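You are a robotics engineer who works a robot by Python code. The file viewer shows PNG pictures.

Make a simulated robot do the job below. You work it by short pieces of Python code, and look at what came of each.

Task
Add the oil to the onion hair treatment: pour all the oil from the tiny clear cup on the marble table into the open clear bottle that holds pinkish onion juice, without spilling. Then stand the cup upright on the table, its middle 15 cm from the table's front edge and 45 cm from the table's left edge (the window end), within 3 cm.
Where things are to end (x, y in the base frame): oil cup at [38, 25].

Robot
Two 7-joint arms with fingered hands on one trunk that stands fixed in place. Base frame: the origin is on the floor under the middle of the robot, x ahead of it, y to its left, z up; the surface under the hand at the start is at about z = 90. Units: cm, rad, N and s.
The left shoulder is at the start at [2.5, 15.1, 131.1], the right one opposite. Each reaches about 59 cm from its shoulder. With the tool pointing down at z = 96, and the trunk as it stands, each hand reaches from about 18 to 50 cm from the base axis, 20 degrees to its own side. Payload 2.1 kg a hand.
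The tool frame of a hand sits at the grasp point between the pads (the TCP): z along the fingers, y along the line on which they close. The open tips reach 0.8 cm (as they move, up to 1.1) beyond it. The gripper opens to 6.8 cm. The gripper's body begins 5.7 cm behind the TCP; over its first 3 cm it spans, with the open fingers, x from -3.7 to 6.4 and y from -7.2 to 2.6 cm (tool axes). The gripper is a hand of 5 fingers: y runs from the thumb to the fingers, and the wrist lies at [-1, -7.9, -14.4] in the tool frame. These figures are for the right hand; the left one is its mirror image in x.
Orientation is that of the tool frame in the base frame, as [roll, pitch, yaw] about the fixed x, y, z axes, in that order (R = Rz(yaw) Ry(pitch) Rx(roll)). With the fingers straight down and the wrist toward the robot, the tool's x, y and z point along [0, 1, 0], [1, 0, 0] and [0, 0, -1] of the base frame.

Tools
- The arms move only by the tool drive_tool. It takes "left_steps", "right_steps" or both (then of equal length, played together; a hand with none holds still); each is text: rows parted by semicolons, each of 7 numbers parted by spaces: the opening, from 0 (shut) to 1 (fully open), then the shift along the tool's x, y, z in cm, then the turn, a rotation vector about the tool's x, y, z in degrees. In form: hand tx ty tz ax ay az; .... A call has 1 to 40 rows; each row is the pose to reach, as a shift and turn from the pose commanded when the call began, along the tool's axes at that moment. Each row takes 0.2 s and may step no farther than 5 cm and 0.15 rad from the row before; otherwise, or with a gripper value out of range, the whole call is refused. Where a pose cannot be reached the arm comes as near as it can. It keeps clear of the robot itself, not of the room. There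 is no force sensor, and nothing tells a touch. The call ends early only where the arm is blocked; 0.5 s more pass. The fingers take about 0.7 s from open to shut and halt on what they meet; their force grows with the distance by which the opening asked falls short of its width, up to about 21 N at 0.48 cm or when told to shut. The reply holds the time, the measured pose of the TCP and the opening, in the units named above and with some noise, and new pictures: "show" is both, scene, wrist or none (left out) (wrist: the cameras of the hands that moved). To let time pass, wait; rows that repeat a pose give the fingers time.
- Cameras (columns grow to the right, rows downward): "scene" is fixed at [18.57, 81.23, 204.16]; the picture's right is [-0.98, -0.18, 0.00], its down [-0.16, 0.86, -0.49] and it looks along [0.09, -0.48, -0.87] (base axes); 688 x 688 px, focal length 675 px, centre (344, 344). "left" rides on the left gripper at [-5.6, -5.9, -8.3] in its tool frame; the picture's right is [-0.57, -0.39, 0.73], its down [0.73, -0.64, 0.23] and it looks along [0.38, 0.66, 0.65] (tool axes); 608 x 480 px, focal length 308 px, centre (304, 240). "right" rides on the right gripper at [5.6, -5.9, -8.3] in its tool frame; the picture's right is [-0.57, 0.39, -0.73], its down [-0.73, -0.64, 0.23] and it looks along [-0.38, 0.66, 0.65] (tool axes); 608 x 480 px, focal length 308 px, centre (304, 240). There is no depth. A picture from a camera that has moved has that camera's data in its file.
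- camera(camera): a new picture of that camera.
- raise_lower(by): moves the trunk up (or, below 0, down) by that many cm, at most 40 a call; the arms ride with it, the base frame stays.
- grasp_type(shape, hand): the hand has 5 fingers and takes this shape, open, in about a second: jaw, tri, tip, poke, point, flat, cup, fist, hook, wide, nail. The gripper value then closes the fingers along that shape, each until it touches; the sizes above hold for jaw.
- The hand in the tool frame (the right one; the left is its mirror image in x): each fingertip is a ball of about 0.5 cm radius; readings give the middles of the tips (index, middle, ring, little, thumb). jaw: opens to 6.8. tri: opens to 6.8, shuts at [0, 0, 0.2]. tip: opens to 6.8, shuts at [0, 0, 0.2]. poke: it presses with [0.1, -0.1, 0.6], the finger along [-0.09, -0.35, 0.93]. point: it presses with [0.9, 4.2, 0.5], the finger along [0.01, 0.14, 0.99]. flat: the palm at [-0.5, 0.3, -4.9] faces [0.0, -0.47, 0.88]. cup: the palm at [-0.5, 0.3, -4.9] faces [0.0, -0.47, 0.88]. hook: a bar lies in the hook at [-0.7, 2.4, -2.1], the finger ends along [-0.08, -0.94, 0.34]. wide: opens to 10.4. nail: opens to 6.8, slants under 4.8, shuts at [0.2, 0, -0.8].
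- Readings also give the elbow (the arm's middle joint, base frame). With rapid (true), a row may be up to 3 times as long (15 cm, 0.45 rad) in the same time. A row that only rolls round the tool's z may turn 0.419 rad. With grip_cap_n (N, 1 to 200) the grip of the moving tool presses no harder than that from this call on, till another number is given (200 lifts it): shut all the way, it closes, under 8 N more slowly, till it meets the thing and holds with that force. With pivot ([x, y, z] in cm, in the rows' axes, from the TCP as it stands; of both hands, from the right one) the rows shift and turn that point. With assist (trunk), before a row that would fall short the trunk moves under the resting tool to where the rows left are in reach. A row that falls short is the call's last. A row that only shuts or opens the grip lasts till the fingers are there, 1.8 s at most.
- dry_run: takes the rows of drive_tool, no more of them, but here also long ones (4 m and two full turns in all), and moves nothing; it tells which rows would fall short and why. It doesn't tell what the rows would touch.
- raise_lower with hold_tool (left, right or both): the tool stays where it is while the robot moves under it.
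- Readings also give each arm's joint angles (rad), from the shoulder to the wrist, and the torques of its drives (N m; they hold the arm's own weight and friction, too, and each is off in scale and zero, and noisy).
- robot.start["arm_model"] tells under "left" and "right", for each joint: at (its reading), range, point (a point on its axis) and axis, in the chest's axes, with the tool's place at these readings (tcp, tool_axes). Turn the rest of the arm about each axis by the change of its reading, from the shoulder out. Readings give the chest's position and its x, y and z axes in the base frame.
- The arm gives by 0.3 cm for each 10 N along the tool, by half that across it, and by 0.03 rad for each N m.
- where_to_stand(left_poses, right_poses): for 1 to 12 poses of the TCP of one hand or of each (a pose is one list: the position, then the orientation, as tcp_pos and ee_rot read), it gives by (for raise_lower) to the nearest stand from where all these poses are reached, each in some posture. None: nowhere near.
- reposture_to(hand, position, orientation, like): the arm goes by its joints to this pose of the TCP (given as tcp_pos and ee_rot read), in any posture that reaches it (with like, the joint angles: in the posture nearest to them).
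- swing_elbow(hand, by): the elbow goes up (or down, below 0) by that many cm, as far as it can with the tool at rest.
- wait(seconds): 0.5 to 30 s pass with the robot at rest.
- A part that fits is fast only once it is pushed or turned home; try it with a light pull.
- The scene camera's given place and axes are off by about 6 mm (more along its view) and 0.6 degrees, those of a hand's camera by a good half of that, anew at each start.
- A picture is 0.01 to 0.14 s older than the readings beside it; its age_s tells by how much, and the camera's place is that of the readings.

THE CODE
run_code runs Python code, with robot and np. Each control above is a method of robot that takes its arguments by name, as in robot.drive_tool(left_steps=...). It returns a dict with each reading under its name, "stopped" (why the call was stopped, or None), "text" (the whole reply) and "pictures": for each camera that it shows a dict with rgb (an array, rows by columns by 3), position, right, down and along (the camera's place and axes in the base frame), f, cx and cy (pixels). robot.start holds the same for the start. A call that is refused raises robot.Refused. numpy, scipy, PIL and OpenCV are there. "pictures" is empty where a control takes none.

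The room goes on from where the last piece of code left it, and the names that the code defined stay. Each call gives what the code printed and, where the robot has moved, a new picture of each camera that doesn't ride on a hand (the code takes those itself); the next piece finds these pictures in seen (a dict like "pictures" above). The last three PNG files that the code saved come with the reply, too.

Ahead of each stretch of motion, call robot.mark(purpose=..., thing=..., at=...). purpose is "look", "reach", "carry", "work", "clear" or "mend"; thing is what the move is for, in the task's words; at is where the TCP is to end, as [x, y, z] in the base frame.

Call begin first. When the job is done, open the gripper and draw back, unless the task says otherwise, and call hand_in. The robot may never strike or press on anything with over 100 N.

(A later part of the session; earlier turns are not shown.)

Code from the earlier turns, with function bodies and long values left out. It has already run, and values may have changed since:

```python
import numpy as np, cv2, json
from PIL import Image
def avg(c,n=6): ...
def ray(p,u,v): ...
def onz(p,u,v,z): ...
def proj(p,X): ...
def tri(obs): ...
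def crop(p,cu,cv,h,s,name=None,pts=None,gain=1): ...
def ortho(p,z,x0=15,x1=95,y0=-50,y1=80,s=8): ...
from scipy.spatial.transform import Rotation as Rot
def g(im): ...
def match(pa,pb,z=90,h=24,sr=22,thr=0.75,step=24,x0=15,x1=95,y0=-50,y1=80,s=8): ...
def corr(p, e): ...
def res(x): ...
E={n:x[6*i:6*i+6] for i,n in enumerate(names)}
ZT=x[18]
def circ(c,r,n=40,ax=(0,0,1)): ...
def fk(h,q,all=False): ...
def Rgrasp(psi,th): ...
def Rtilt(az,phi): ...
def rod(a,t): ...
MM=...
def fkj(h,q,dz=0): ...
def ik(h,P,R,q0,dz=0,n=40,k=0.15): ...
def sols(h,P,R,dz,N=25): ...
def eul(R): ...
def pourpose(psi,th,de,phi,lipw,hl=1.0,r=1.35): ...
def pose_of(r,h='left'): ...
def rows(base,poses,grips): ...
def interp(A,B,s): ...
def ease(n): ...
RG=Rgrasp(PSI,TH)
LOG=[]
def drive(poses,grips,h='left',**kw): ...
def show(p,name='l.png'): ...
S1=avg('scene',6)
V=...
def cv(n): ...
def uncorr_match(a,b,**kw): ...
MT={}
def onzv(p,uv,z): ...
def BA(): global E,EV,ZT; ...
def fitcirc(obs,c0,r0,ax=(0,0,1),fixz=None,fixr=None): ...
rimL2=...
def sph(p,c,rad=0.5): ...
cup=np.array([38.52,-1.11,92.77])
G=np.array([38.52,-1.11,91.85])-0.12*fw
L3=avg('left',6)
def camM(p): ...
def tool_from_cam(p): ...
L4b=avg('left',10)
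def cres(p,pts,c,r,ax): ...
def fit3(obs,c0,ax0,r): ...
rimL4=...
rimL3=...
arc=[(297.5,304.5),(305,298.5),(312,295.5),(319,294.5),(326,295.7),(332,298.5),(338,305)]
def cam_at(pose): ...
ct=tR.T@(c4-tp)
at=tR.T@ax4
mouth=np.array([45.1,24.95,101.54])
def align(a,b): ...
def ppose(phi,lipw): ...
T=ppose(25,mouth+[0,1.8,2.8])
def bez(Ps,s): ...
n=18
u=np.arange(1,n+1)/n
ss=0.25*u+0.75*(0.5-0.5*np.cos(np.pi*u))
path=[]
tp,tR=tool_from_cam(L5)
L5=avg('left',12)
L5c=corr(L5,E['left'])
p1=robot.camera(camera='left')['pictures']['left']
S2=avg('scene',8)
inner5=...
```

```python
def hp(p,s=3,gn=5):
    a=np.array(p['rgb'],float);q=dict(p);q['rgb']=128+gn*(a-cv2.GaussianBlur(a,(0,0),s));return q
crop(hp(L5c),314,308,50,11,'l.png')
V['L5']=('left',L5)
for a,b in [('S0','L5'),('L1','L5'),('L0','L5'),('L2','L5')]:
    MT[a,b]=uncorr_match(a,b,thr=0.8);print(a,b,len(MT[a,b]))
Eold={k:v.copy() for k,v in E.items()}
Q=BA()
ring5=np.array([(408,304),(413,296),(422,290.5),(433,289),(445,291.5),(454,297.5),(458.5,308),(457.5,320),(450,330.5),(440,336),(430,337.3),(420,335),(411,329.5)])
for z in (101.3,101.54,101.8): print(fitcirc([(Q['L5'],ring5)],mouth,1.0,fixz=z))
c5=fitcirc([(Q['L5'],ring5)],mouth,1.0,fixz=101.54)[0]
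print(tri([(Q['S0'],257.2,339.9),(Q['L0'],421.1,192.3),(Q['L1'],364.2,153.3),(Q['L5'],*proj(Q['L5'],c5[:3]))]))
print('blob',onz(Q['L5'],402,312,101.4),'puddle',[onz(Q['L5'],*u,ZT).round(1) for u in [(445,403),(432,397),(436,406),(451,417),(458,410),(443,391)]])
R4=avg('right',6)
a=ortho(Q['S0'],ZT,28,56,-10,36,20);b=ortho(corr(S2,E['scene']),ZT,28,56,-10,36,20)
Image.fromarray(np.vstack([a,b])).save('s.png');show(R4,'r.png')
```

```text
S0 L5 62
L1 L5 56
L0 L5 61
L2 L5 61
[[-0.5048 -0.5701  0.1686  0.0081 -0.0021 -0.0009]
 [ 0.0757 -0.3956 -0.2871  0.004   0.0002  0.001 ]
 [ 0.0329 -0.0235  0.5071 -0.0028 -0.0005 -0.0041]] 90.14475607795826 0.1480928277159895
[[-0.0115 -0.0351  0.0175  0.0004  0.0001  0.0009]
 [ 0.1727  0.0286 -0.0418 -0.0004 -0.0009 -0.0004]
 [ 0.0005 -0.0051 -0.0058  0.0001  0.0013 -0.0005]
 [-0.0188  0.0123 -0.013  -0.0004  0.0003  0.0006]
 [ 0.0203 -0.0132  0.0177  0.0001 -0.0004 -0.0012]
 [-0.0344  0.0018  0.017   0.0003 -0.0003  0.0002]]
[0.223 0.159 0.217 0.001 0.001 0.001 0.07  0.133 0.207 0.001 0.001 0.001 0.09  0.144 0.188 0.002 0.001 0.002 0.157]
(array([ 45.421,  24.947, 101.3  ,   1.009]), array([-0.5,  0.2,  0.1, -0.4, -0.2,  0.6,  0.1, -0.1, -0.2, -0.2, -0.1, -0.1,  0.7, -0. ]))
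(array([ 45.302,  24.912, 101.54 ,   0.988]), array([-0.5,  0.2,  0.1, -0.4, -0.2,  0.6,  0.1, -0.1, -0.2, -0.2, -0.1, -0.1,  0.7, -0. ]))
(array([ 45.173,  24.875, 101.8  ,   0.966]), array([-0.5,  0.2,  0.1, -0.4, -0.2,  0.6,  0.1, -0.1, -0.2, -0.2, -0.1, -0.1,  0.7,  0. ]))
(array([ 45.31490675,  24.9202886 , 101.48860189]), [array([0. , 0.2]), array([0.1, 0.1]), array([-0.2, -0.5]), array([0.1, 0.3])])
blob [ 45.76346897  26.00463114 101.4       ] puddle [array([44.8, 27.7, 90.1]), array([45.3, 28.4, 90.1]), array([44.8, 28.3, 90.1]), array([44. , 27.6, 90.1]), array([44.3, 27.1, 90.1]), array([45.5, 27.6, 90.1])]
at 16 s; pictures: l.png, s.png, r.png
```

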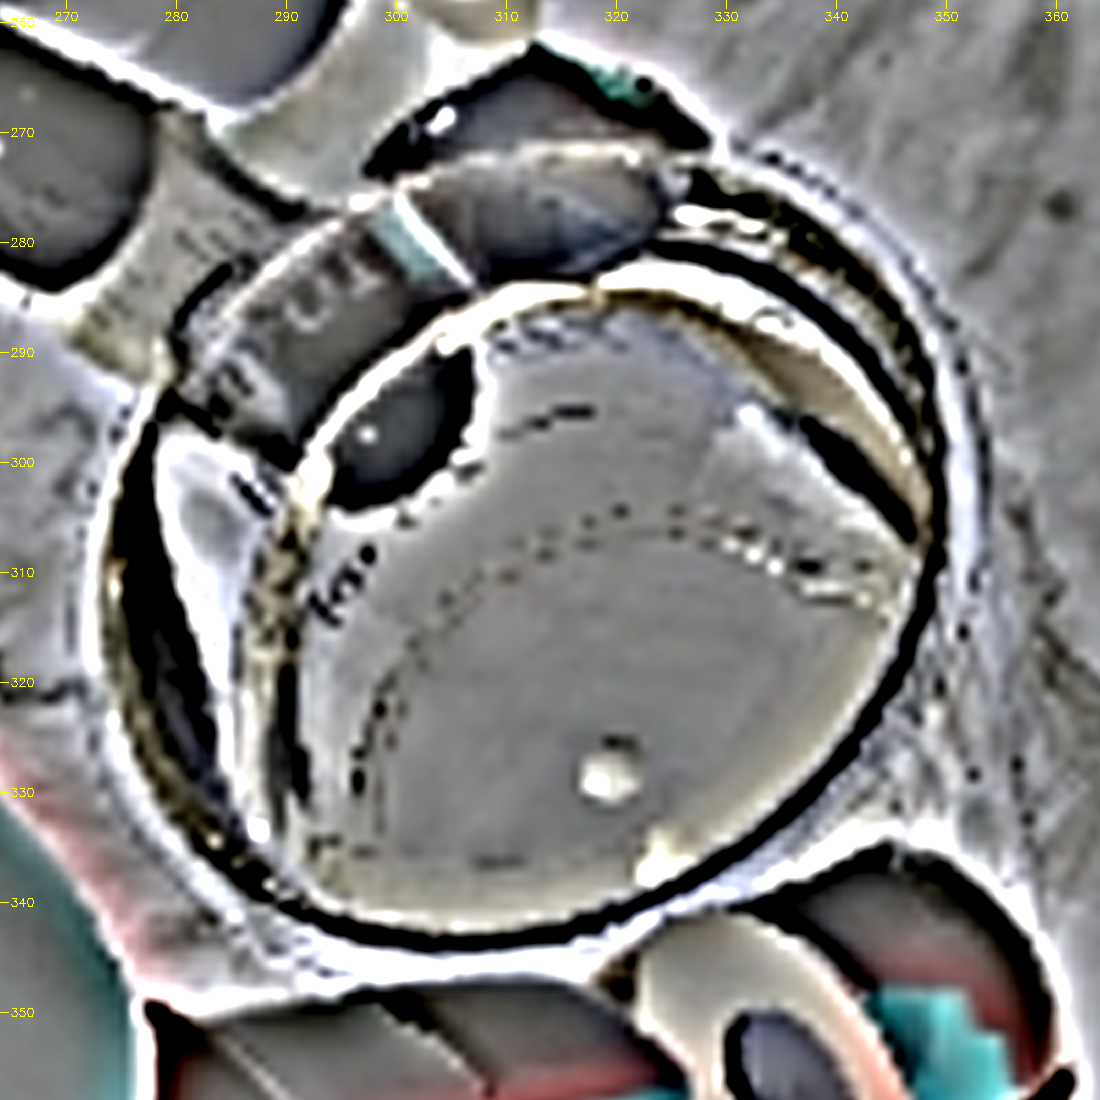

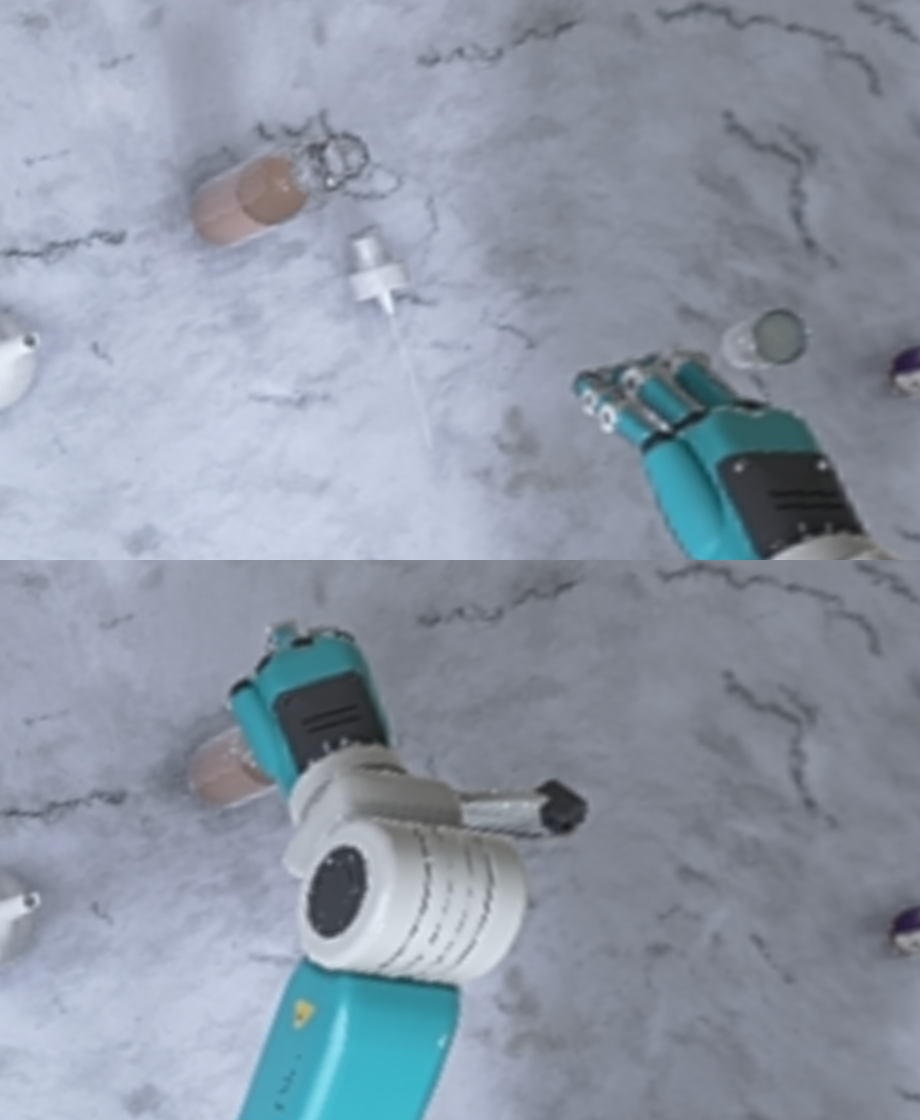

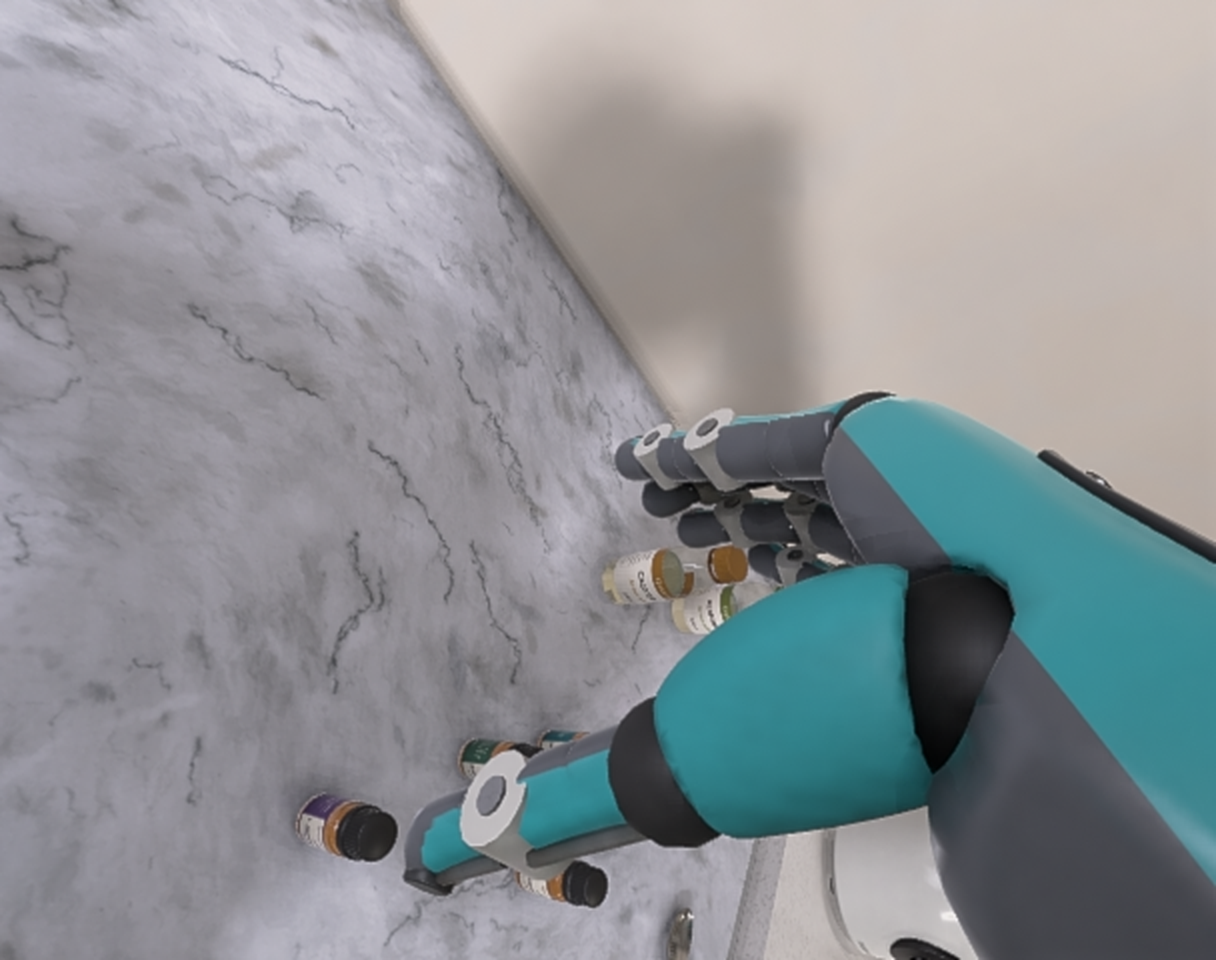

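```python
mouth=np.array([45.32,24.92,101.5]);L5c=Q['L5']
outer5=[(334,272.2),(342,276.7),(350,286),(353.3,296),(353.6,304),(351.7,315.5),(271.3,313),(272,323),(273.7,328),(278.5,335.5),(284.5,342),(291,346),(275.5,296),(283,284.5),(297,275.3),(310,271),(321,270.3)]
for rr in (1.452,):
    c,ax,f=fit3([(L5c,outer5)],tp+tR@ct,tR@at,rr);print(rr,c.round(2),ax.round(3),np.degrees(np.arccos(ax[2])).round(1),f.round(1),(tR.T@(c-tp)).round(2),(tR.T@ax).round(3))
c5,ax5=c,ax
L4c=corr(L4b,E['left']);t4,R4_=tool_from_cam(L4b)
c,ax,f=fit3([(L4c,rimL4)],cup,[0,0,1],1.42);print('L4',(R4_.T@(c-t4)).round(2),(R4_.T@ax).round(3))
def lowest(c,ax,r):
    d=np.array([0,0,-1.]);d=d-ax*(d@ax);return c+r*d/np.linalg.norm(d)
lip5=lowest(c5,ax5,1.45);cor5=lowest(c5-2.6*ax5,ax5,1.07);print(lip5,cor5)
pts=[lip5-[0,0,z] for z in np.arange(0,14.5,1)]+[cor5-[0,0,z] for z in np.arange(0,12,0.5)]
crop(L5c,385,345,100,5,'l.png',gain=1.6,pts=proj(L5c,np.vstack([pts,circ(c5,1.452,40,ax5),circ(c5-2.6*ax5,1.07,30,ax5)])))
crop(p1,380,330,45,12,'l2.png',gain=2.5)
```

```text
1.452 [ 44.94  27.93 105.39] [-0.007 -0.268  0.963] 15.6 [ 0.2  0.3  0.3 -0.  -0.3 -0.1 -0.1 -0.  -0.2 -0.5  0.1  0.5  0.5  1.1 -0.1 -0.5 -0.8] [-0.67 -0.38 -1.08] [-0.545  0.051 -0.837]
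L4 [-0.58 -0.16 -0.56] [-0.67   0.003 -0.742]
[ 44.90176263  26.53066147 105.00158798] [ 44.9286485   27.59372208 102.59876062]
at 16 s; pictures: l.png, l2.png
```

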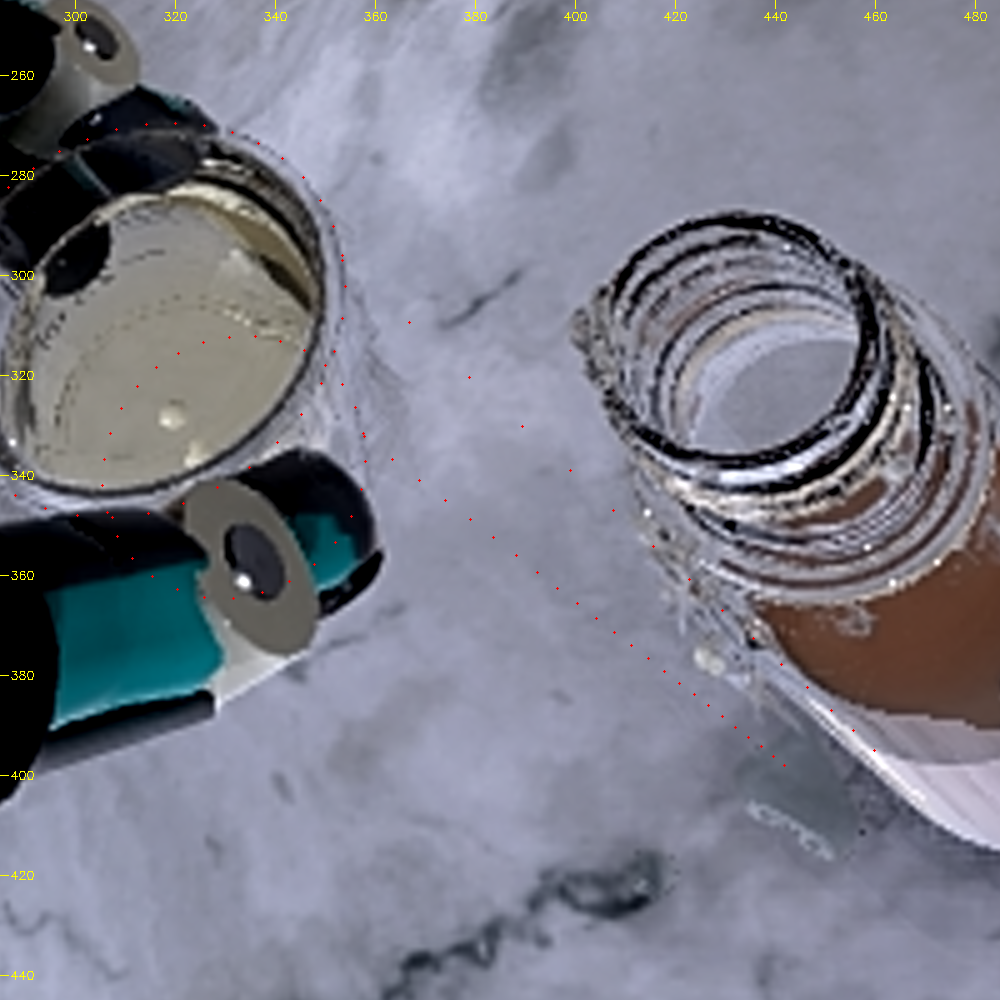

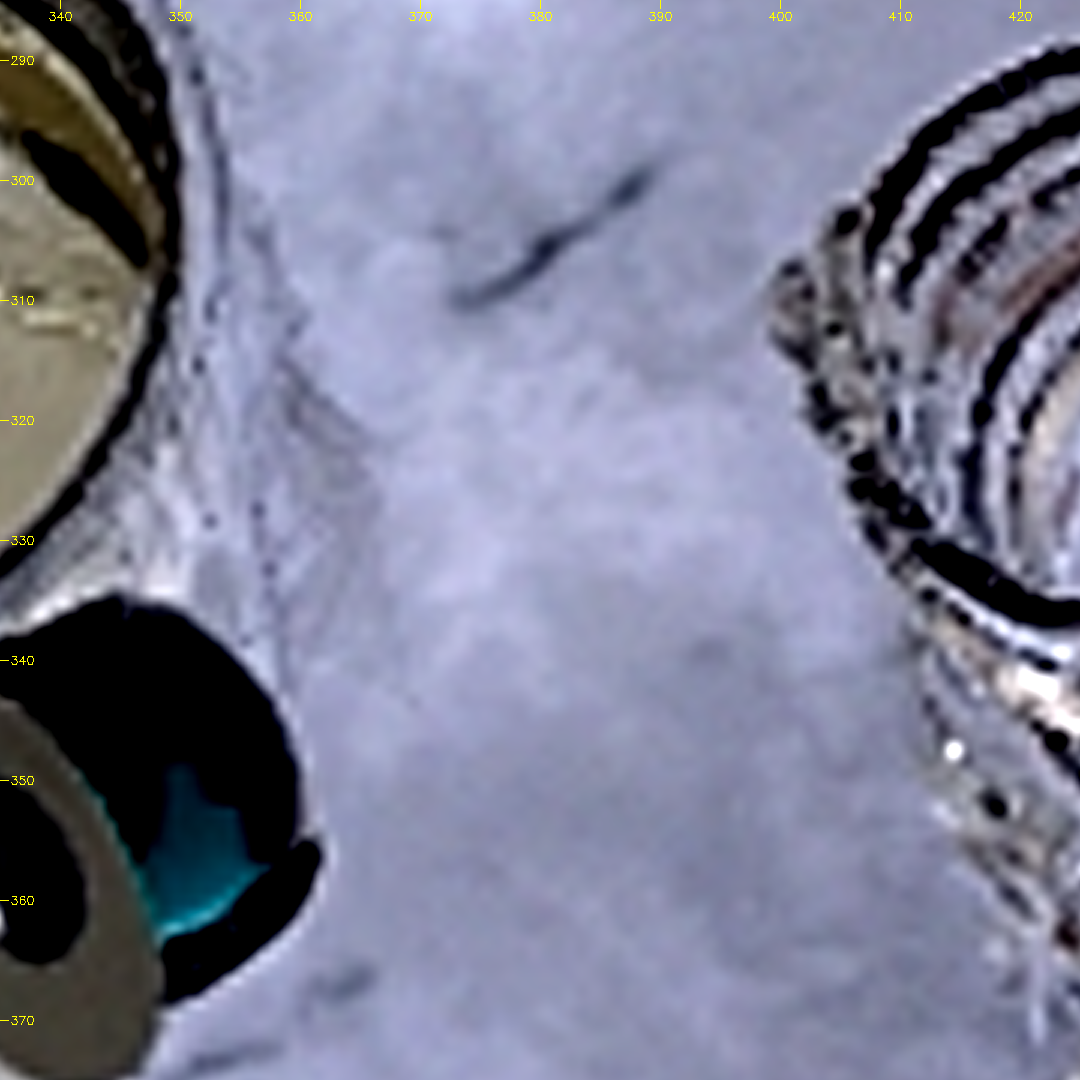

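```python
def cone_hit(p,u,v,c,ax,r0=1.35,sl=0.148):
    o,d=ray(p,u,v);ts=np.arange(7,16,0.005);X=o+ts[:,None]*d;h=(X-c)@ax;rad=np.linalg.norm(X-c-h[:,None]*ax,axis=1)
    ins=np.where((rad<r0+sl*h)&(h<0.05))[0]
    if len(ins)==0: return None
    return X[ins[-1]].round(2),h[ins[-1]].round(2)
for uv in [(285,325),(287,312),(292,300),(305,287.5),(320,281.5),(335,285),(345,295),(348.5,305)]: print(uv,cone_hit(L5c,*uv,c5,ax5))
print('lip',lip5)
L2c=Q['L2'];L3c=corr(L3,E['left'])
c3,a3,_=fit3([(L3c,rimL3)],cup,[0,0,1],1.42)
for uv in [(317,263.7),(300,267),(330,266.5),(282,298),(345.5,297),(319,294.5)]: print('L3',uv,cone_hit(L3c,*uv,c3,a3))
crop(L5c,455,355,60,9,'l.png',gain=1.5)
crop(Q['L1'],385,168,35,15,'l2.png',gain=1.5)
Image.fromarray(np.hstack([crop(S1,260,364,20,14,gain=2),crop(S2,260,364,20,14,gain=2)])).save('s.png')
```

```text
(285, 325) (array([ 44.86,  29.32, 104.99]), np.float64(-0.75))
(287, 312) (array([ 45.37,  29.25, 104.95]), np.float64(-0.78))
(292, 300) (array([ 45.78,  29.  , 104.97]), np.float64(-0.7))
(305, 287.5) (array([ 46.15,  28.44, 104.89]), np.float64(-0.63))
(320, 281.5) (array([ 46.18,  27.8 , 104.82]), np.float64(-0.52))
(335, 285) (array([ 45.91,  27.3 , 104.62]), np.float64(-0.58))
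(345, 295) (array([ 45.54,  27.1 , 104.35]), np.float64(-0.79))
(348.5, 305) (array([ 45.39,  27.22, 103.9 ]), np.float64(-1.25))
lip [ 44.90176263  26.53066147 105.00158798]
L3 (317, 263.7) (array([40.12, -1.45, 92.54]), np.float64(-0.11))
L3 (300, 267) (array([40.08, -0.76, 92.51]), np.float64(-0.14))
L3 (330, 266.5) (array([39.91, -1.95, 92.53]), np.float64(-0.11))
L3 (282, 298) (array([39.03,  0.05, 92.03]), np.float64(-0.63))
L3 (345.5, 297) (array([38.92, -2.4 , 91.79]), np.float64(-0.86))
L3 (319, 294.5) (array([39.85, -1.36, 90.75]), np.float64(-1.89))
at 16 s; pictures: l.png, l2.png, s.png
```

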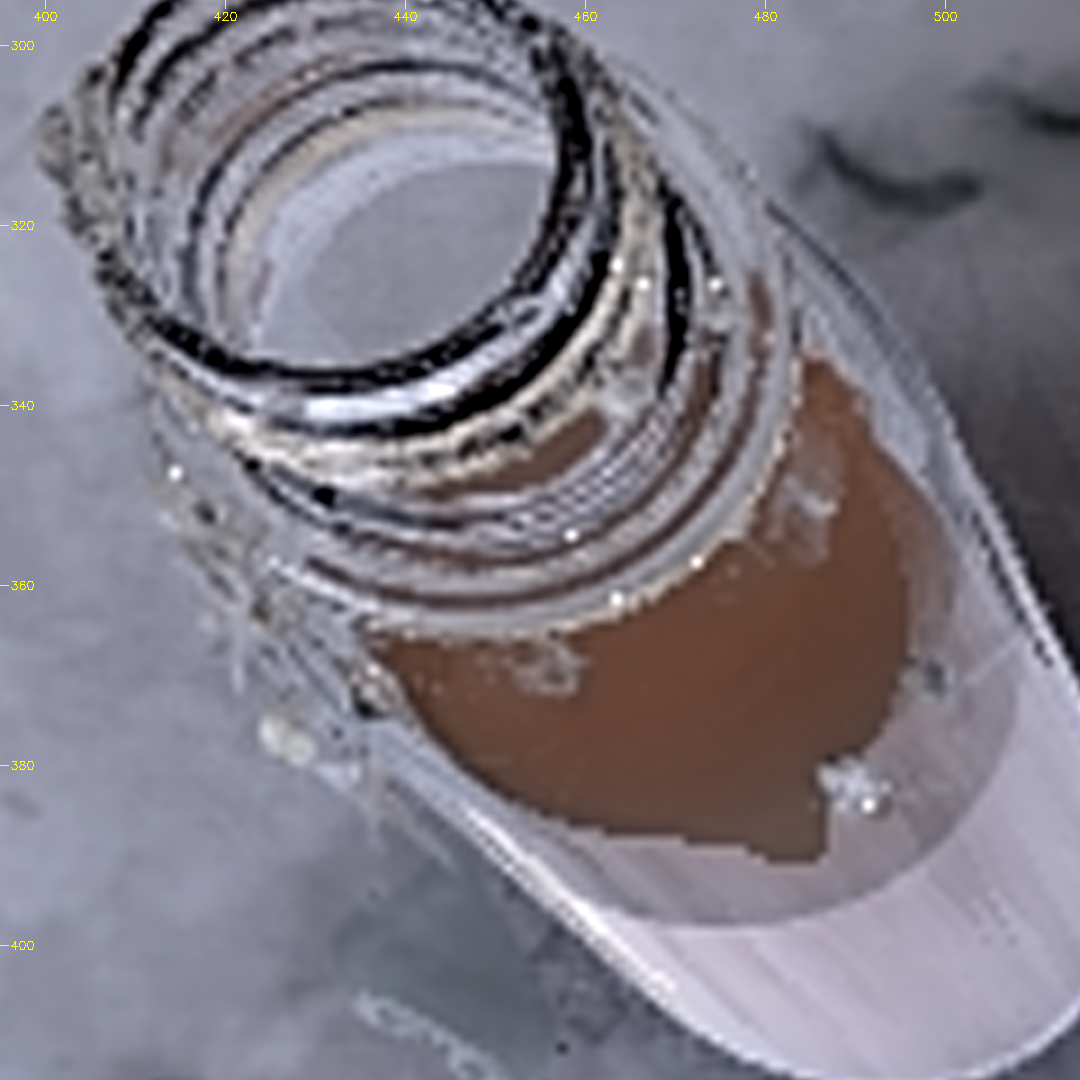

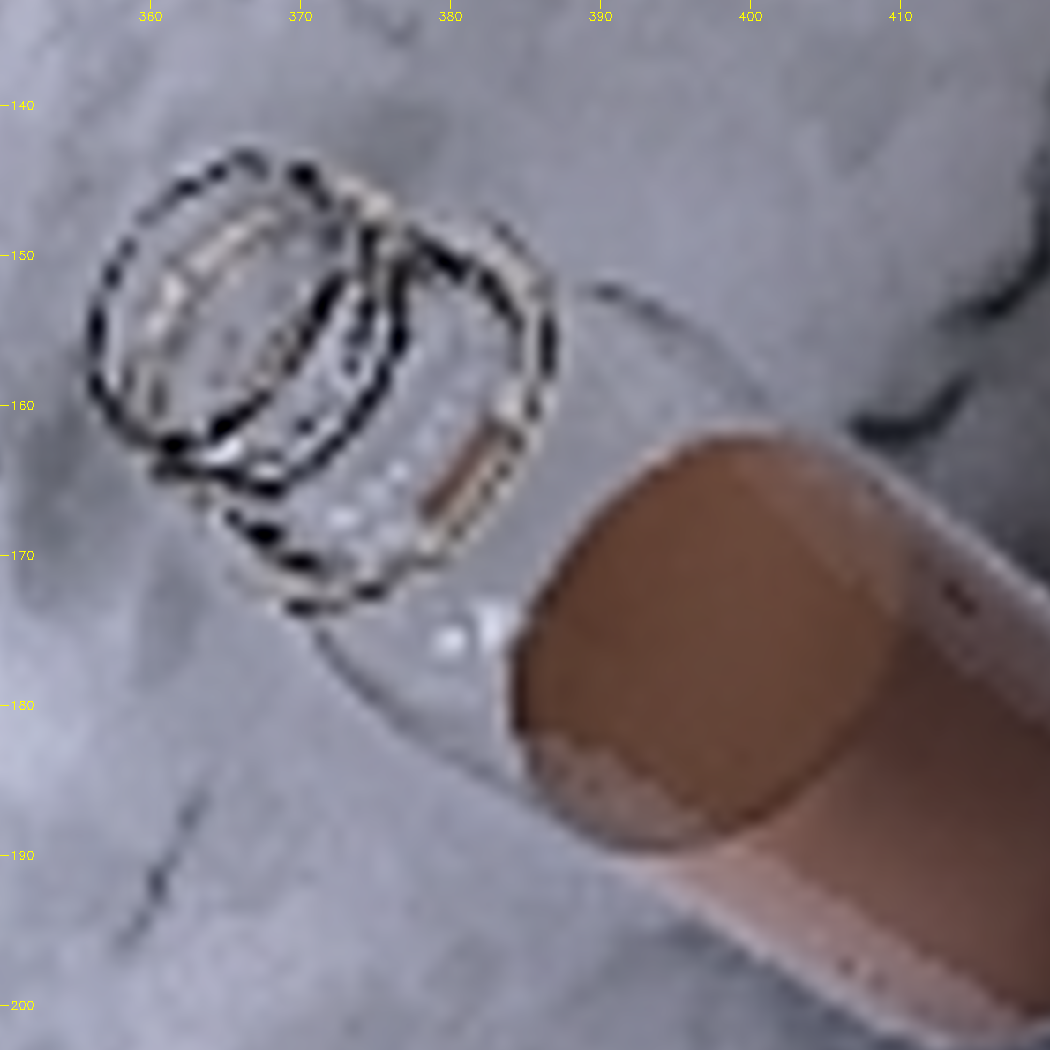

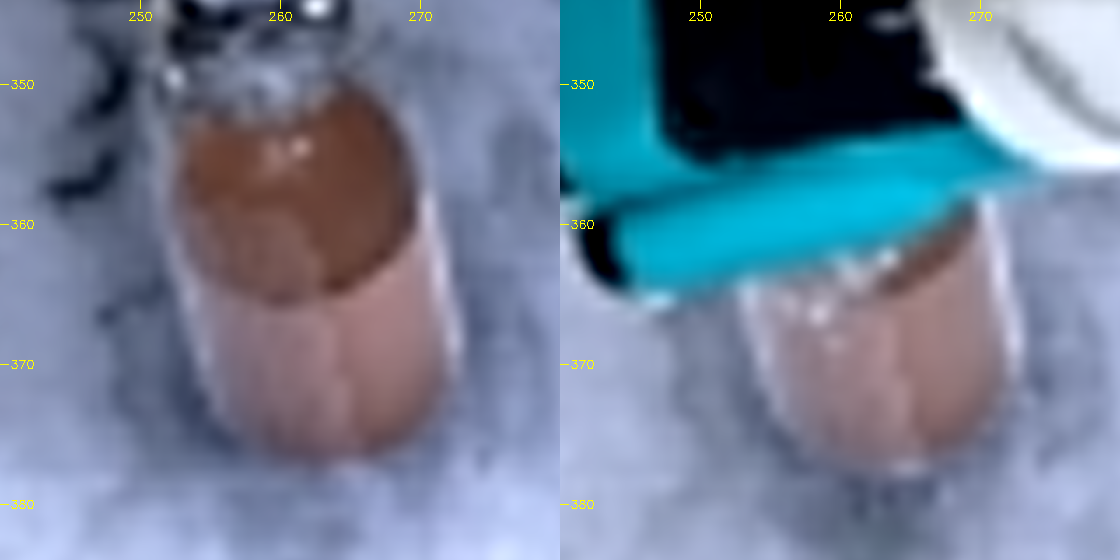

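```python
def refr(p,u,v,zs,c,ax,h,n=1.47):
    o,d=ray(p,u,v);X=o+d*(zs-o[2])/d[2];t=d[:2]/n;d2=np.r_[t,-np.sqrt(1-t@t)]
    b=c-ax*h;Y=X+d2*((b-X)@ax)/(d2@ax);return Y-b
ring5b=[(296.5,328),(299,319.5),(304.5,312.5),(313,307.5),(321,304.7),(328,305.5)]
for h in (2.3,2.45,2.6):
    print(h,'L5 dot',refr(L5c,319.3,329,104.95,c5,ax5,h).round(2),'ring r',[round(np.linalg.norm(refr(L5c,*u,104.95,c5,ax5,h)),2) for u in ring5b])
c2,a2,_=fit3([(L2c,rimL2)],cup,[0,0,1],1.452);z1=np.array([0,0,1.])
for dep in (0.1,0.3,0.5,0.8):
    print(dep,'L3 dot',refr(L3c,316.5,315,c3[2]-dep,c3,z1,2.45).round(2),'L2 dot',refr(L2c,401.5,323,c2[2]-dep,c2,z1,2.45).round(2),'ring',[round(np.linalg.norm(refr(L3c,*u,c3[2]-dep,c3,z1,2.45)),2) for u in arc])
```

```text
2.3 L5 dot [-0.09 -0.   -0.  ] ring r [np.float64(0.95), np.float64(0.95), np.float64(0.92), np.float64(0.87), np.float64(0.9), np.float64(0.9)]
2.45 L5 dot [-0.04  0.    0.  ] ring r [np.float64(0.97), np.float64(0.99), np.float64(0.97), np.float64(0.92), np.float64(0.95), np.float64(0.94)]
2.6 L5 dot [0.01 0.01 0.  ] ring r [np.float64(1.0), np.float64(1.03), np.float64(1.02), np.float64(0.98), np.float64(1.01), np.float64(0.99)]
0.1 L3 dot [-0.14  0.    0.  ] L2 dot [-0.12  0.08  0.  ] ring [np.float64(0.86), np.float64(0.8), np.float64(0.79), np.float64(0.81), np.float64(0.84), np.float64(0.88), np.float64(0.93)]
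0.3 L3 dot [-0.09  0.01  0.  ] L2 dot [-0.09  0.06  0.  ] ring [np.float64(0.9), np.float64(0.84), np.float64(0.84), np.float64(0.86), np.float64(0.88), np.float64(0.91), np.float64(0.94)]
0.5 L3 dot [-0.05  0.01  0.  ] L2 dot [-0.05  0.04  0.  ] ring [np.float64(0.93), np.float64(0.89), np.float64(0.9), np.float64(0.91), np.float64(0.93), np.float64(0.95), np.float64(0.96)]
0.8 L3 dot [0.02 0.01 0.  ] L2 dot [0.01 0.01 0.  ] ring [np.float64(0.98), np.float64(0.96), np.float64(0.97), np.float64(0.99), np.float64(0.99), np.float64(1.0), np.float64(0.99)]
at 16 s; pictures: none, as the robot has not moved
```

```python
S2c=corr(S2,E['scene'])
def en(im,gn=2.5): 
    a=im.astype(float);return np.clip((a-np.median(a.reshape(-1,3),0))*gn+140,0,255).astype(np.uint8)
os_=[en(ortho(p,ZT,39,51,21,34,36)) for p in (Q['L0'],Q['L1'],L5c,Q['S0'],Q['S'],S2c)]
Image.fromarray(np.vstack([np.hstack(os_[:3]),np.hstack(os_[3:])])).save('s.png')
crop(S2c,260,360,30,14,'s2.png',gain=1.6,pts=proj(S2c,np.vstack([circ(c5,1.452,40,ax5),circ(c5-2.6*ax5,1.07,30,ax5)])))
```

```text
at 16 s; pictures: s.png, s2.png
```

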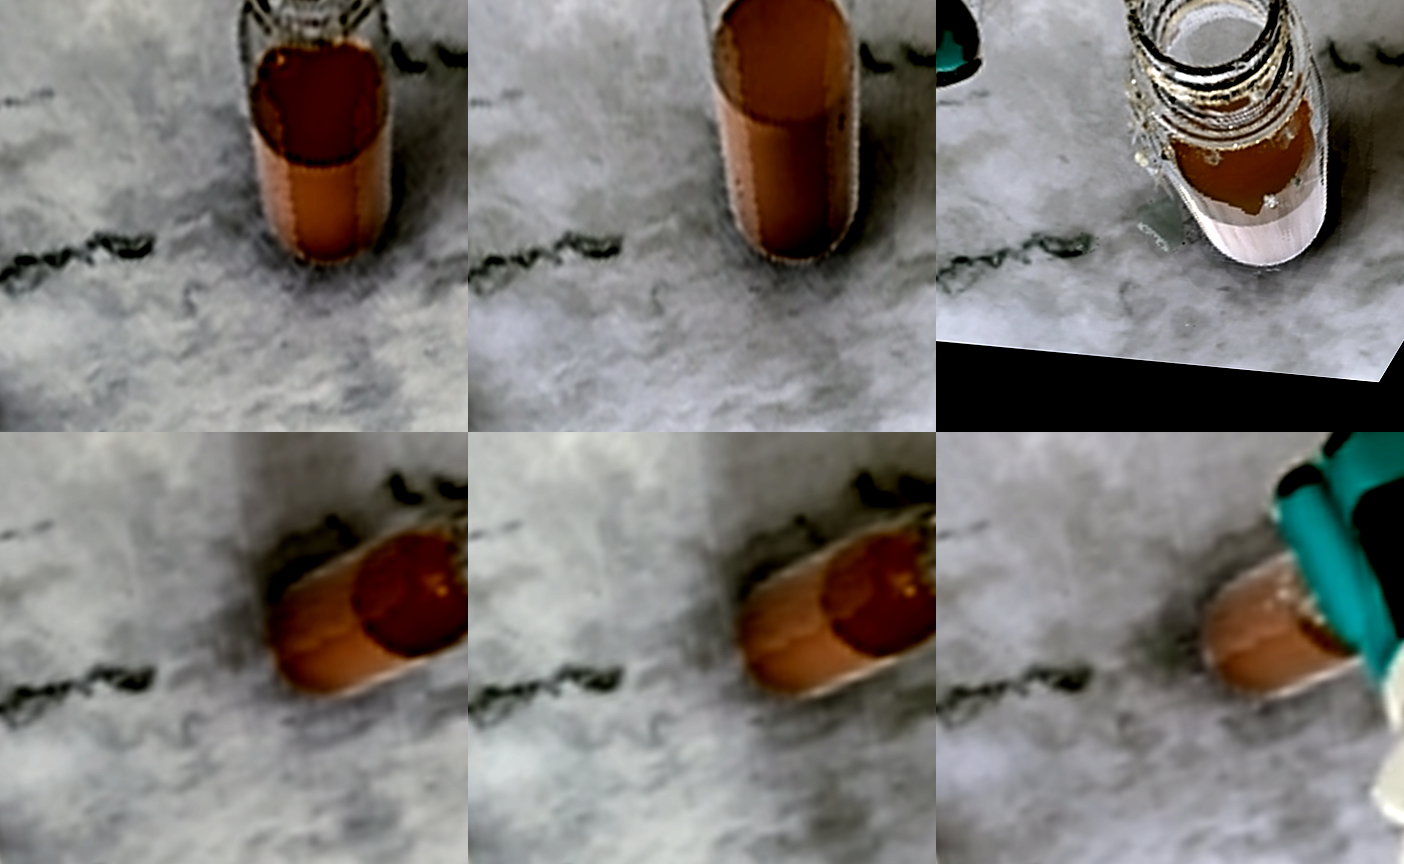

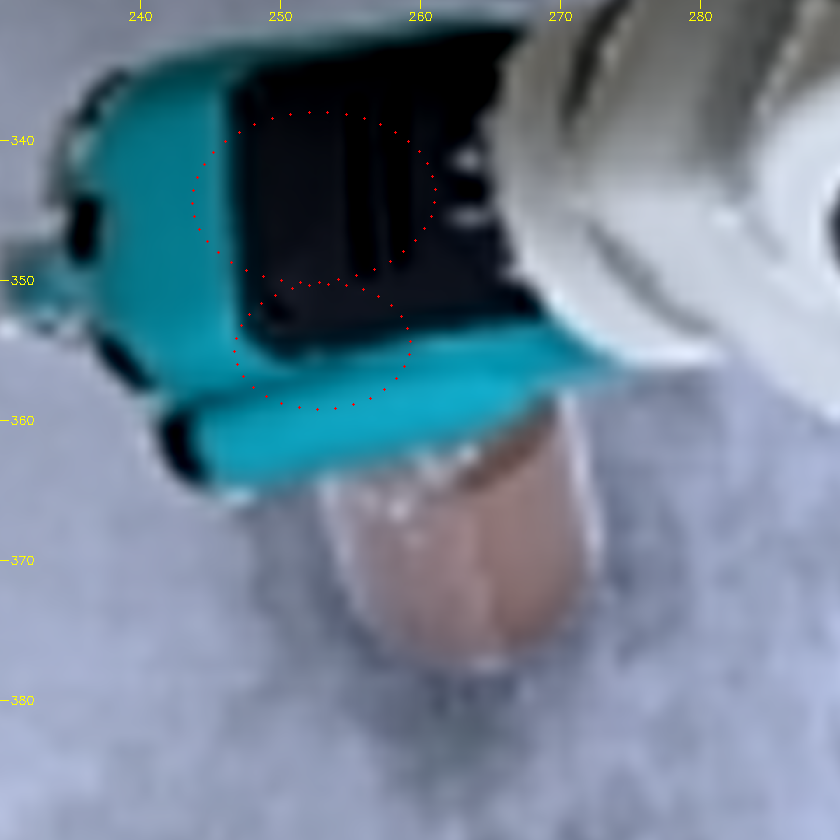

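```python
def warp(src,dst,z):
    vv,uu=np.mgrid[0:480,0:608];uv=np.c_[uu.ravel()+.5,vv.ravel()+.5]
    m=proj(src,onzv(dst,uv,z)).reshape(480,608,2)-.5
    q=dict(dst);q['rgb']=cv2.remap(src['rgb'].astype(np.float32),m[...,0].astype(np.float32),m[...,1].astype(np.float32),cv2.INTER_CUBIC);return q
W=warp(Q['L1'],L5c,ZT)
def crop2(p,cu,cv_,h,s,gn,ref):
    q=dict(p);a=np.array(p['rgb'],float);m=np.median(a[ref[1]-8:ref[1]+8,ref[0]-8:ref[0]+8].reshape(-1,3),0);q['rgb']=(a-m)*gn+140;return crop(q,cu,cv_,h,s)
Image.fromarray(np.hstack([crop2(L5c,378,332,40,9,4,(382,335)),crop2(W,378,332,40,9,4,(382,335))])).save('s.png')
Image.fromarray(np.hstack([crop2(L5c,440,385,40,9,3,(415,395)),crop2(W,440,385,40,9,3,(415,395))])).save('s2.png')
```

```text
at 16 s; pictures: s.png, s2.png
```

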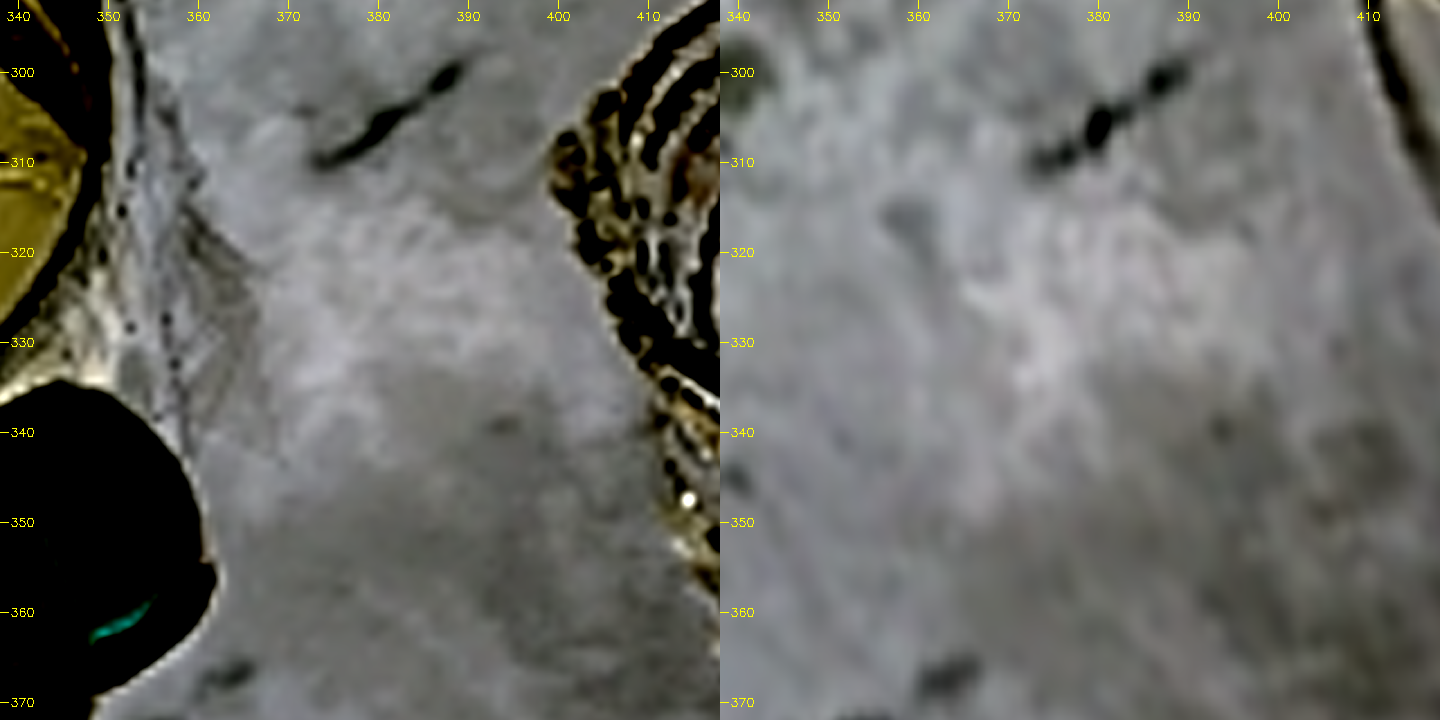

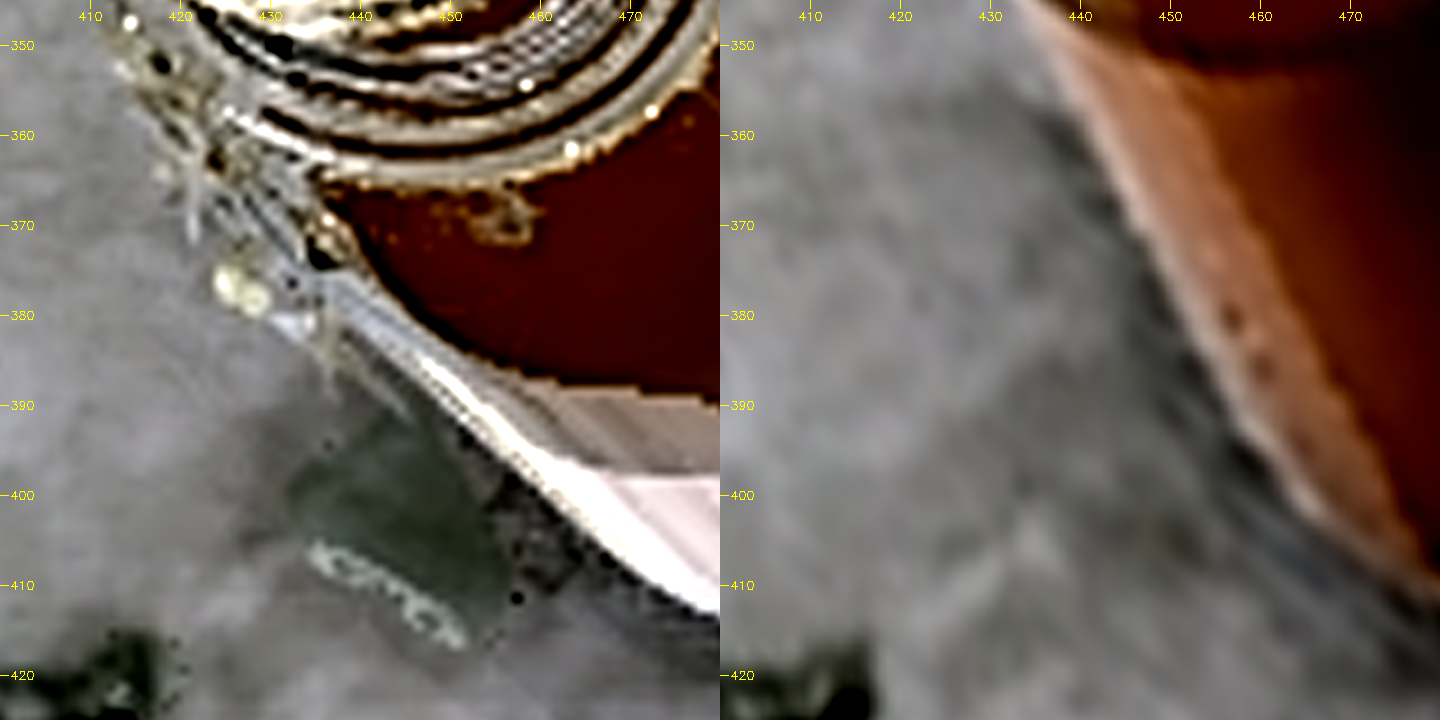

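```python
pr,Rr=pose_of(LOG[-1],'right');prs,Rrs=pose_of(robot.start,'right');pp=robot.start['pictures']['right']
CnR=Rrs.T@camM(pp);cnR=np.array([5.6,-5.9,-8.3])
def camR(p,R):
    C=R@CnR;return dict(position=p+R@cnR,right=C[:,0],down=C[:,1],along=C[:,2],f=308.3,cx=304.,cy=240.)
CP=np.array(LOG[-1]['chest position']);CA=np.array(LOG[-1]['chest axes']).T
qR=np.array(LOG[-1]['right_joint angles']);print(pr,qR)
tgt=np.array([45.3,26,104]);lv=c5-L5c['position'];lv/=np.linalg.norm(lv)
for yaw,th,P in [(60,90,[41,-1,105]),(70,90,[40,0,105]),(60,70,[42,1,106]),(75,70,[42,1,106]),(50,70,[42,0,106]),(60,55,[42,2,106])]:
    z=Rgrasp(90+yaw,th);R=z@np.diag([1,1,1.]);R=np.array([-z[:,0],-z[:,1],z[:,2]]).T if False else z
    # right hand: tool y = left of z-azimuth for Rgrasp; mirror so that x is up
    R=Rot.from_euler('z',yaw,degrees=True).as_matrix()@Rot.from_euler('x',90-th,degrees=True).as_matrix()@Rr
    c=camR(np.array(P,float),R);v=tgt-c['position'];dist=np.linalg.norm(v)
    q=qR.copy();mm=9
    for s in np.linspace(0.1,1,10):
        pp_,RR=interp((pr,Rr),(np.array(P,float),R),s);q,err,mg,pts=ik('right',pp_,RR,q,0,n=12,k=0.03);mm=min(mm,mg)
    print(yaw,th,P,'cam',c['position'].round(0),'px',proj(c,tgt).round(0),proj(c,[45,27,90]).round(0),'dist',dist.round(0),'ang',np.degrees(np.arccos(v@lv/dist)).round(0),'err',round(err,1),'mg',round(mm,2),'wr',pts[5].round(0),'el',pts[3].round(0))
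```

```text
[ 38.67   2.41 119.39] [ 2.026  0.195 -1.436  1.443 -1.82   1.625 -1.916]
60 90 [41, -1, 105] cam [ 33.  -3. 113.] px [342. -17.] [240.  71.] dist 33.0 ang 38.0 err 4.5 mg 0.0 wr [ 38.  -8. 119.] el [ 24. -23. 118.]
70 90 [40, 0, 105] cam [ 33.  -4. 113.] px [378.  50.] [275. 116.] dist 33.0 ang 38.0 err 8.1 mg 0.0 wr [ 38.  -8. 120.] el [ 24. -22. 117.]
60 70 [42, 1, 106] cam [ 37.  -3. 116.] px [304.  39.] [245. 141.] dist 32.0 ang 37.0 err 8.8 mg 0.0 wr [ 43.  -9. 119.] el [ 25. -17. 116.]
75 70 [42, 1, 106] cam [ 38.  -4. 116.] px [364.  82.] [294. 169.] dist 33.0 ang 39.0 err 18.6 mg 0.0 wr [ 46.  -8. 119.] el [ 25. -11. 119.]
50 70 [42, 0, 106] cam [ 36.  -3. 116.] px [256.   4.] [207. 121.] dist 32.0 ang 37.0 err 4.1 mg 0.0 wr [ 41. -10. 119.] el [ 25. -21. 116.]
60 55 [42, 2, 106] cam [ 39.  -3. 116.] px [300.  74.] [268. 181.] dist 32.0 ang 39.0 err 13.7 mg 0.0 wr [ 46. -10. 117.] el [ 26. -12. 118.]
at 16 s; pictures: none, as the robot has not moved
```

```python
from scipy.optimize import minimize
rg=MM['right']['rg']
def info(q):
    P,R,J,pts=fkj('right',q);c=camR(P,R);v=tgt-c['position'];dist=np.linalg.norm(v)
    return P,R,pts,c,dist,np.degrees(np.arccos(v@lv/dist)),proj(c,tgt),(v@c['along'])/dist
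def cost(q,w):
    P,R,pts,c,dist,ang,uv,fr=info(q);hp_=lambda x:max(0,x)**2
    hand=np.array([P+R@np.array(t) for t in [(0,4.5,0.5),(0,-4.5,0.5),(-3.5,4,-1),(5.6,-5.9,-8.3),(-1,-7.9,-14.4),(-3.5,0,-6)]])
    J=w*np.sum((q-qR)**2)+((60-ang)/10)**2+(dist/30)**2+50*hp_(0.5-fr)
    if fr>0.2: J+=hp_((100-uv[0])/20)+hp_((uv[0]-420)/20)+hp_((70-uv[1])/20)+hp_((uv[1]-(180 if uv[0]>260 else 330))/20)
    J+=sum(hp_(102-z) for z in hand[:,2])+sum(hp_(y-2.5) for y in hand[:,1])+hp_(102-pts[3][2])
    J+=50*np.sum(np.maximum(0,0.3-np.minimum(q-rg[:,0],rg[:,1]-q))**2)
    return J
for w in (1,0.3,0.1):
    s=minimize(cost,qR,args=(w,),method='BFGS');P,R,pts,c,dist,ang,uv,fr=info(s.x)
    print(w,round(s.fun,1),s.x.round(2),'P',P.round(1),'cam',c['position'].round(0),'d',round(dist),'ang',round(ang),uv.round(0),'rot',np.degrees(Rot.from_matrix(R@Rr.T).as_rotvec()).round(0),'wr',pts[5].round(0),'el',pts[3].round(0),'z',R[:,2].round(2))
    globals()['RP%d'%int(w*10)]=(P,R)
```

```text
1 24.9 [ 1.58  0.5  -1.41  1.55 -0.75  1.83 -2.14] P [ 22.9  -3.4 112.2] cam [ 30.  -0. 121.] d 35 ang 24 [ 1275. -2880.] rot [16. 82. 19.] wr [ 36.  -7. 121.] el [ 24. -23. 118.] z [-0.99 -0.01 -0.13]
0.3 23.8 [ 1.58  0.5  -1.41  1.55 -0.75  1.83 -2.14] P [ 22.9  -3.4 112.2] cam [ 30.  -0. 121.] d 35 ang 24 [ 1274. -2878.] rot [16. 82. 19.] wr [ 36.  -7. 121.] el [ 24. -23. 118.] z [-0.99 -0.01 -0.12]
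0.1 23.5 [ 1.58  0.5  -1.41  1.55 -0.74  1.83 -2.14] P [ 22.9  -3.4 112.2] cam [ 30.  -0. 121.] d 35 ang 24 [ 1274. -2878.] rot [16. 82. 19.] wr [ 36.  -7. 121.] el [ 24. -23. 118.] z [-0.99 -0.01 -0.12]
at 16 s; pictures: none, as the robot has not moved
```

```python
want=np.array([(215-304)/308.3,(135-240)/308.3,1]);want/=np.linalg.norm(want)
def cost(q,w):
    P,R,pts,c,dist,ang,uv,fr=info(q);hp_=lambda x:max(0,x)**2
    v=(tgt-c['position'])/dist;vc=np.array([v@c['right'],v@c['down'],v@c['along']])
    hand=np.array([P+R@np.array(t) for t in [(0,4.5,0.5),(0,-4.5,0.5),(-3.5,4,-1),(5.6,-5.9,-8.3),(-1,-7.9,-14.4),(-3.5,0,-6)]])
    J=w*np.sum((q-qR)**2)+((60-ang)/10)**2+(dist/30)**2+hp_((np.degrees(np.arccos(np.clip(vc@want,-1,1)))-14)/3)
    J+=sum(hp_(102-z) for z in hand[:,2])+sum(hp_(y-2.5) for y in hand[:,1])+hp_(102-pts[3][2])
    J+=100*np.sum(np.maximum(0,0.3-np.minimum(q-rg[:,0],rg[:,1]-q))**2)
    return J
CAND=[]
for w in (1,0.3):
  for q0 in (qR,np.array([0.8,0.3,-0.8,1.4,-0.5,0.8,-1.2]),np.array([1.2,0.3,-1.2,1.2,-1.5,1.2,-1.0])):
    s=minimize(cost,q0,args=(w,),method='BFGS');P,R,pts,c,dist,ang,uv,fr=info(s.x)
    print(len(CAND),w,round(s.fun,1),s.x.round(2),'P',P.round(1),'cam',c['position'].round(0),'d',round(dist),'ang',round(ang),uv.round(0),'rot',np.degrees(Rot.from_matrix(R@Rr.T).as_rotvec()).round(0),'wr',pts[5].round(0),'el',pts[3].round(0),'z',R[:,2].round(2))
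    CAND.append((P,R,s.x))
```

```text
0 1 3.6 [ 1.21  0.3  -0.91  0.76 -1.04  1.47 -1.75] P [ 41.3   0.7 107.5] cam [ 48.  -7. 112.] d 34 ang 56 [128. 160.] rot [ 72.  79. -39.] wr [ 44. -15. 111.] el [ 24. -19. 112.] z [-0.33  0.91  0.25]
1 1 3.6 [ 1.21  0.3  -0.91  0.76 -1.04  1.47 -1.75] P [ 41.3   0.7 107.5] cam [ 48.  -7. 112.] d 34 ang 56 [128. 160.] rot [ 72.  79. -39.] wr [ 44. -15. 111.] el [ 24. -19. 112.] z [-0.33  0.91  0.25]
2 1 3.6 [ 1.21  0.3  -0.91  0.76 -1.04  1.47 -1.75] P [ 41.3   0.7 107.5] cam [ 48.  -7. 112.] d 34 ang 56 [128. 160.] rot [ 72.  79. -39.] wr [ 44. -15. 111.] el [ 24. -19. 112.] z [-0.33  0.91  0.25]
3 0.3 2.0 [ 1.17  0.27 -0.87  0.68 -0.99  1.53 -1.76] P [ 40.6   0.4 106.6] cam [ 48.  -8. 110.] d 34 ang 58 [123. 144.] rot [ 73.  86. -40.] wr [ 44. -16. 109.] el [ 24. -19. 111.] z [-0.32  0.89  0.34]
4 0.3 2.0 [ 1.17  0.27 -0.87  0.68 -0.99  1.53 -1.76] P [ 40.6   0.4 106.6] cam [ 48.  -8. 110.] d 34 ang 58 [123. 144.] rot [ 73.  86. -40.] wr [ 44. -16. 109.] el [ 24. -19. 111.] z [-0.32  0.89  0.34]
5 0.3 2.0 [ 1.17  0.27 -0.87  0.68 -0.99  1.53 -1.76] P [ 40.6   0.4 106.6] cam [ 48.  -8. 110.] d 34 ang 58 [123. 144.] rot [ 73.  86. -40.] wr [ 44. -16. 109.] el [ 24. -19. 111.] z [-0.32  0.89  0.34]
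at 16 s; pictures: none, as the robot has not moved
```

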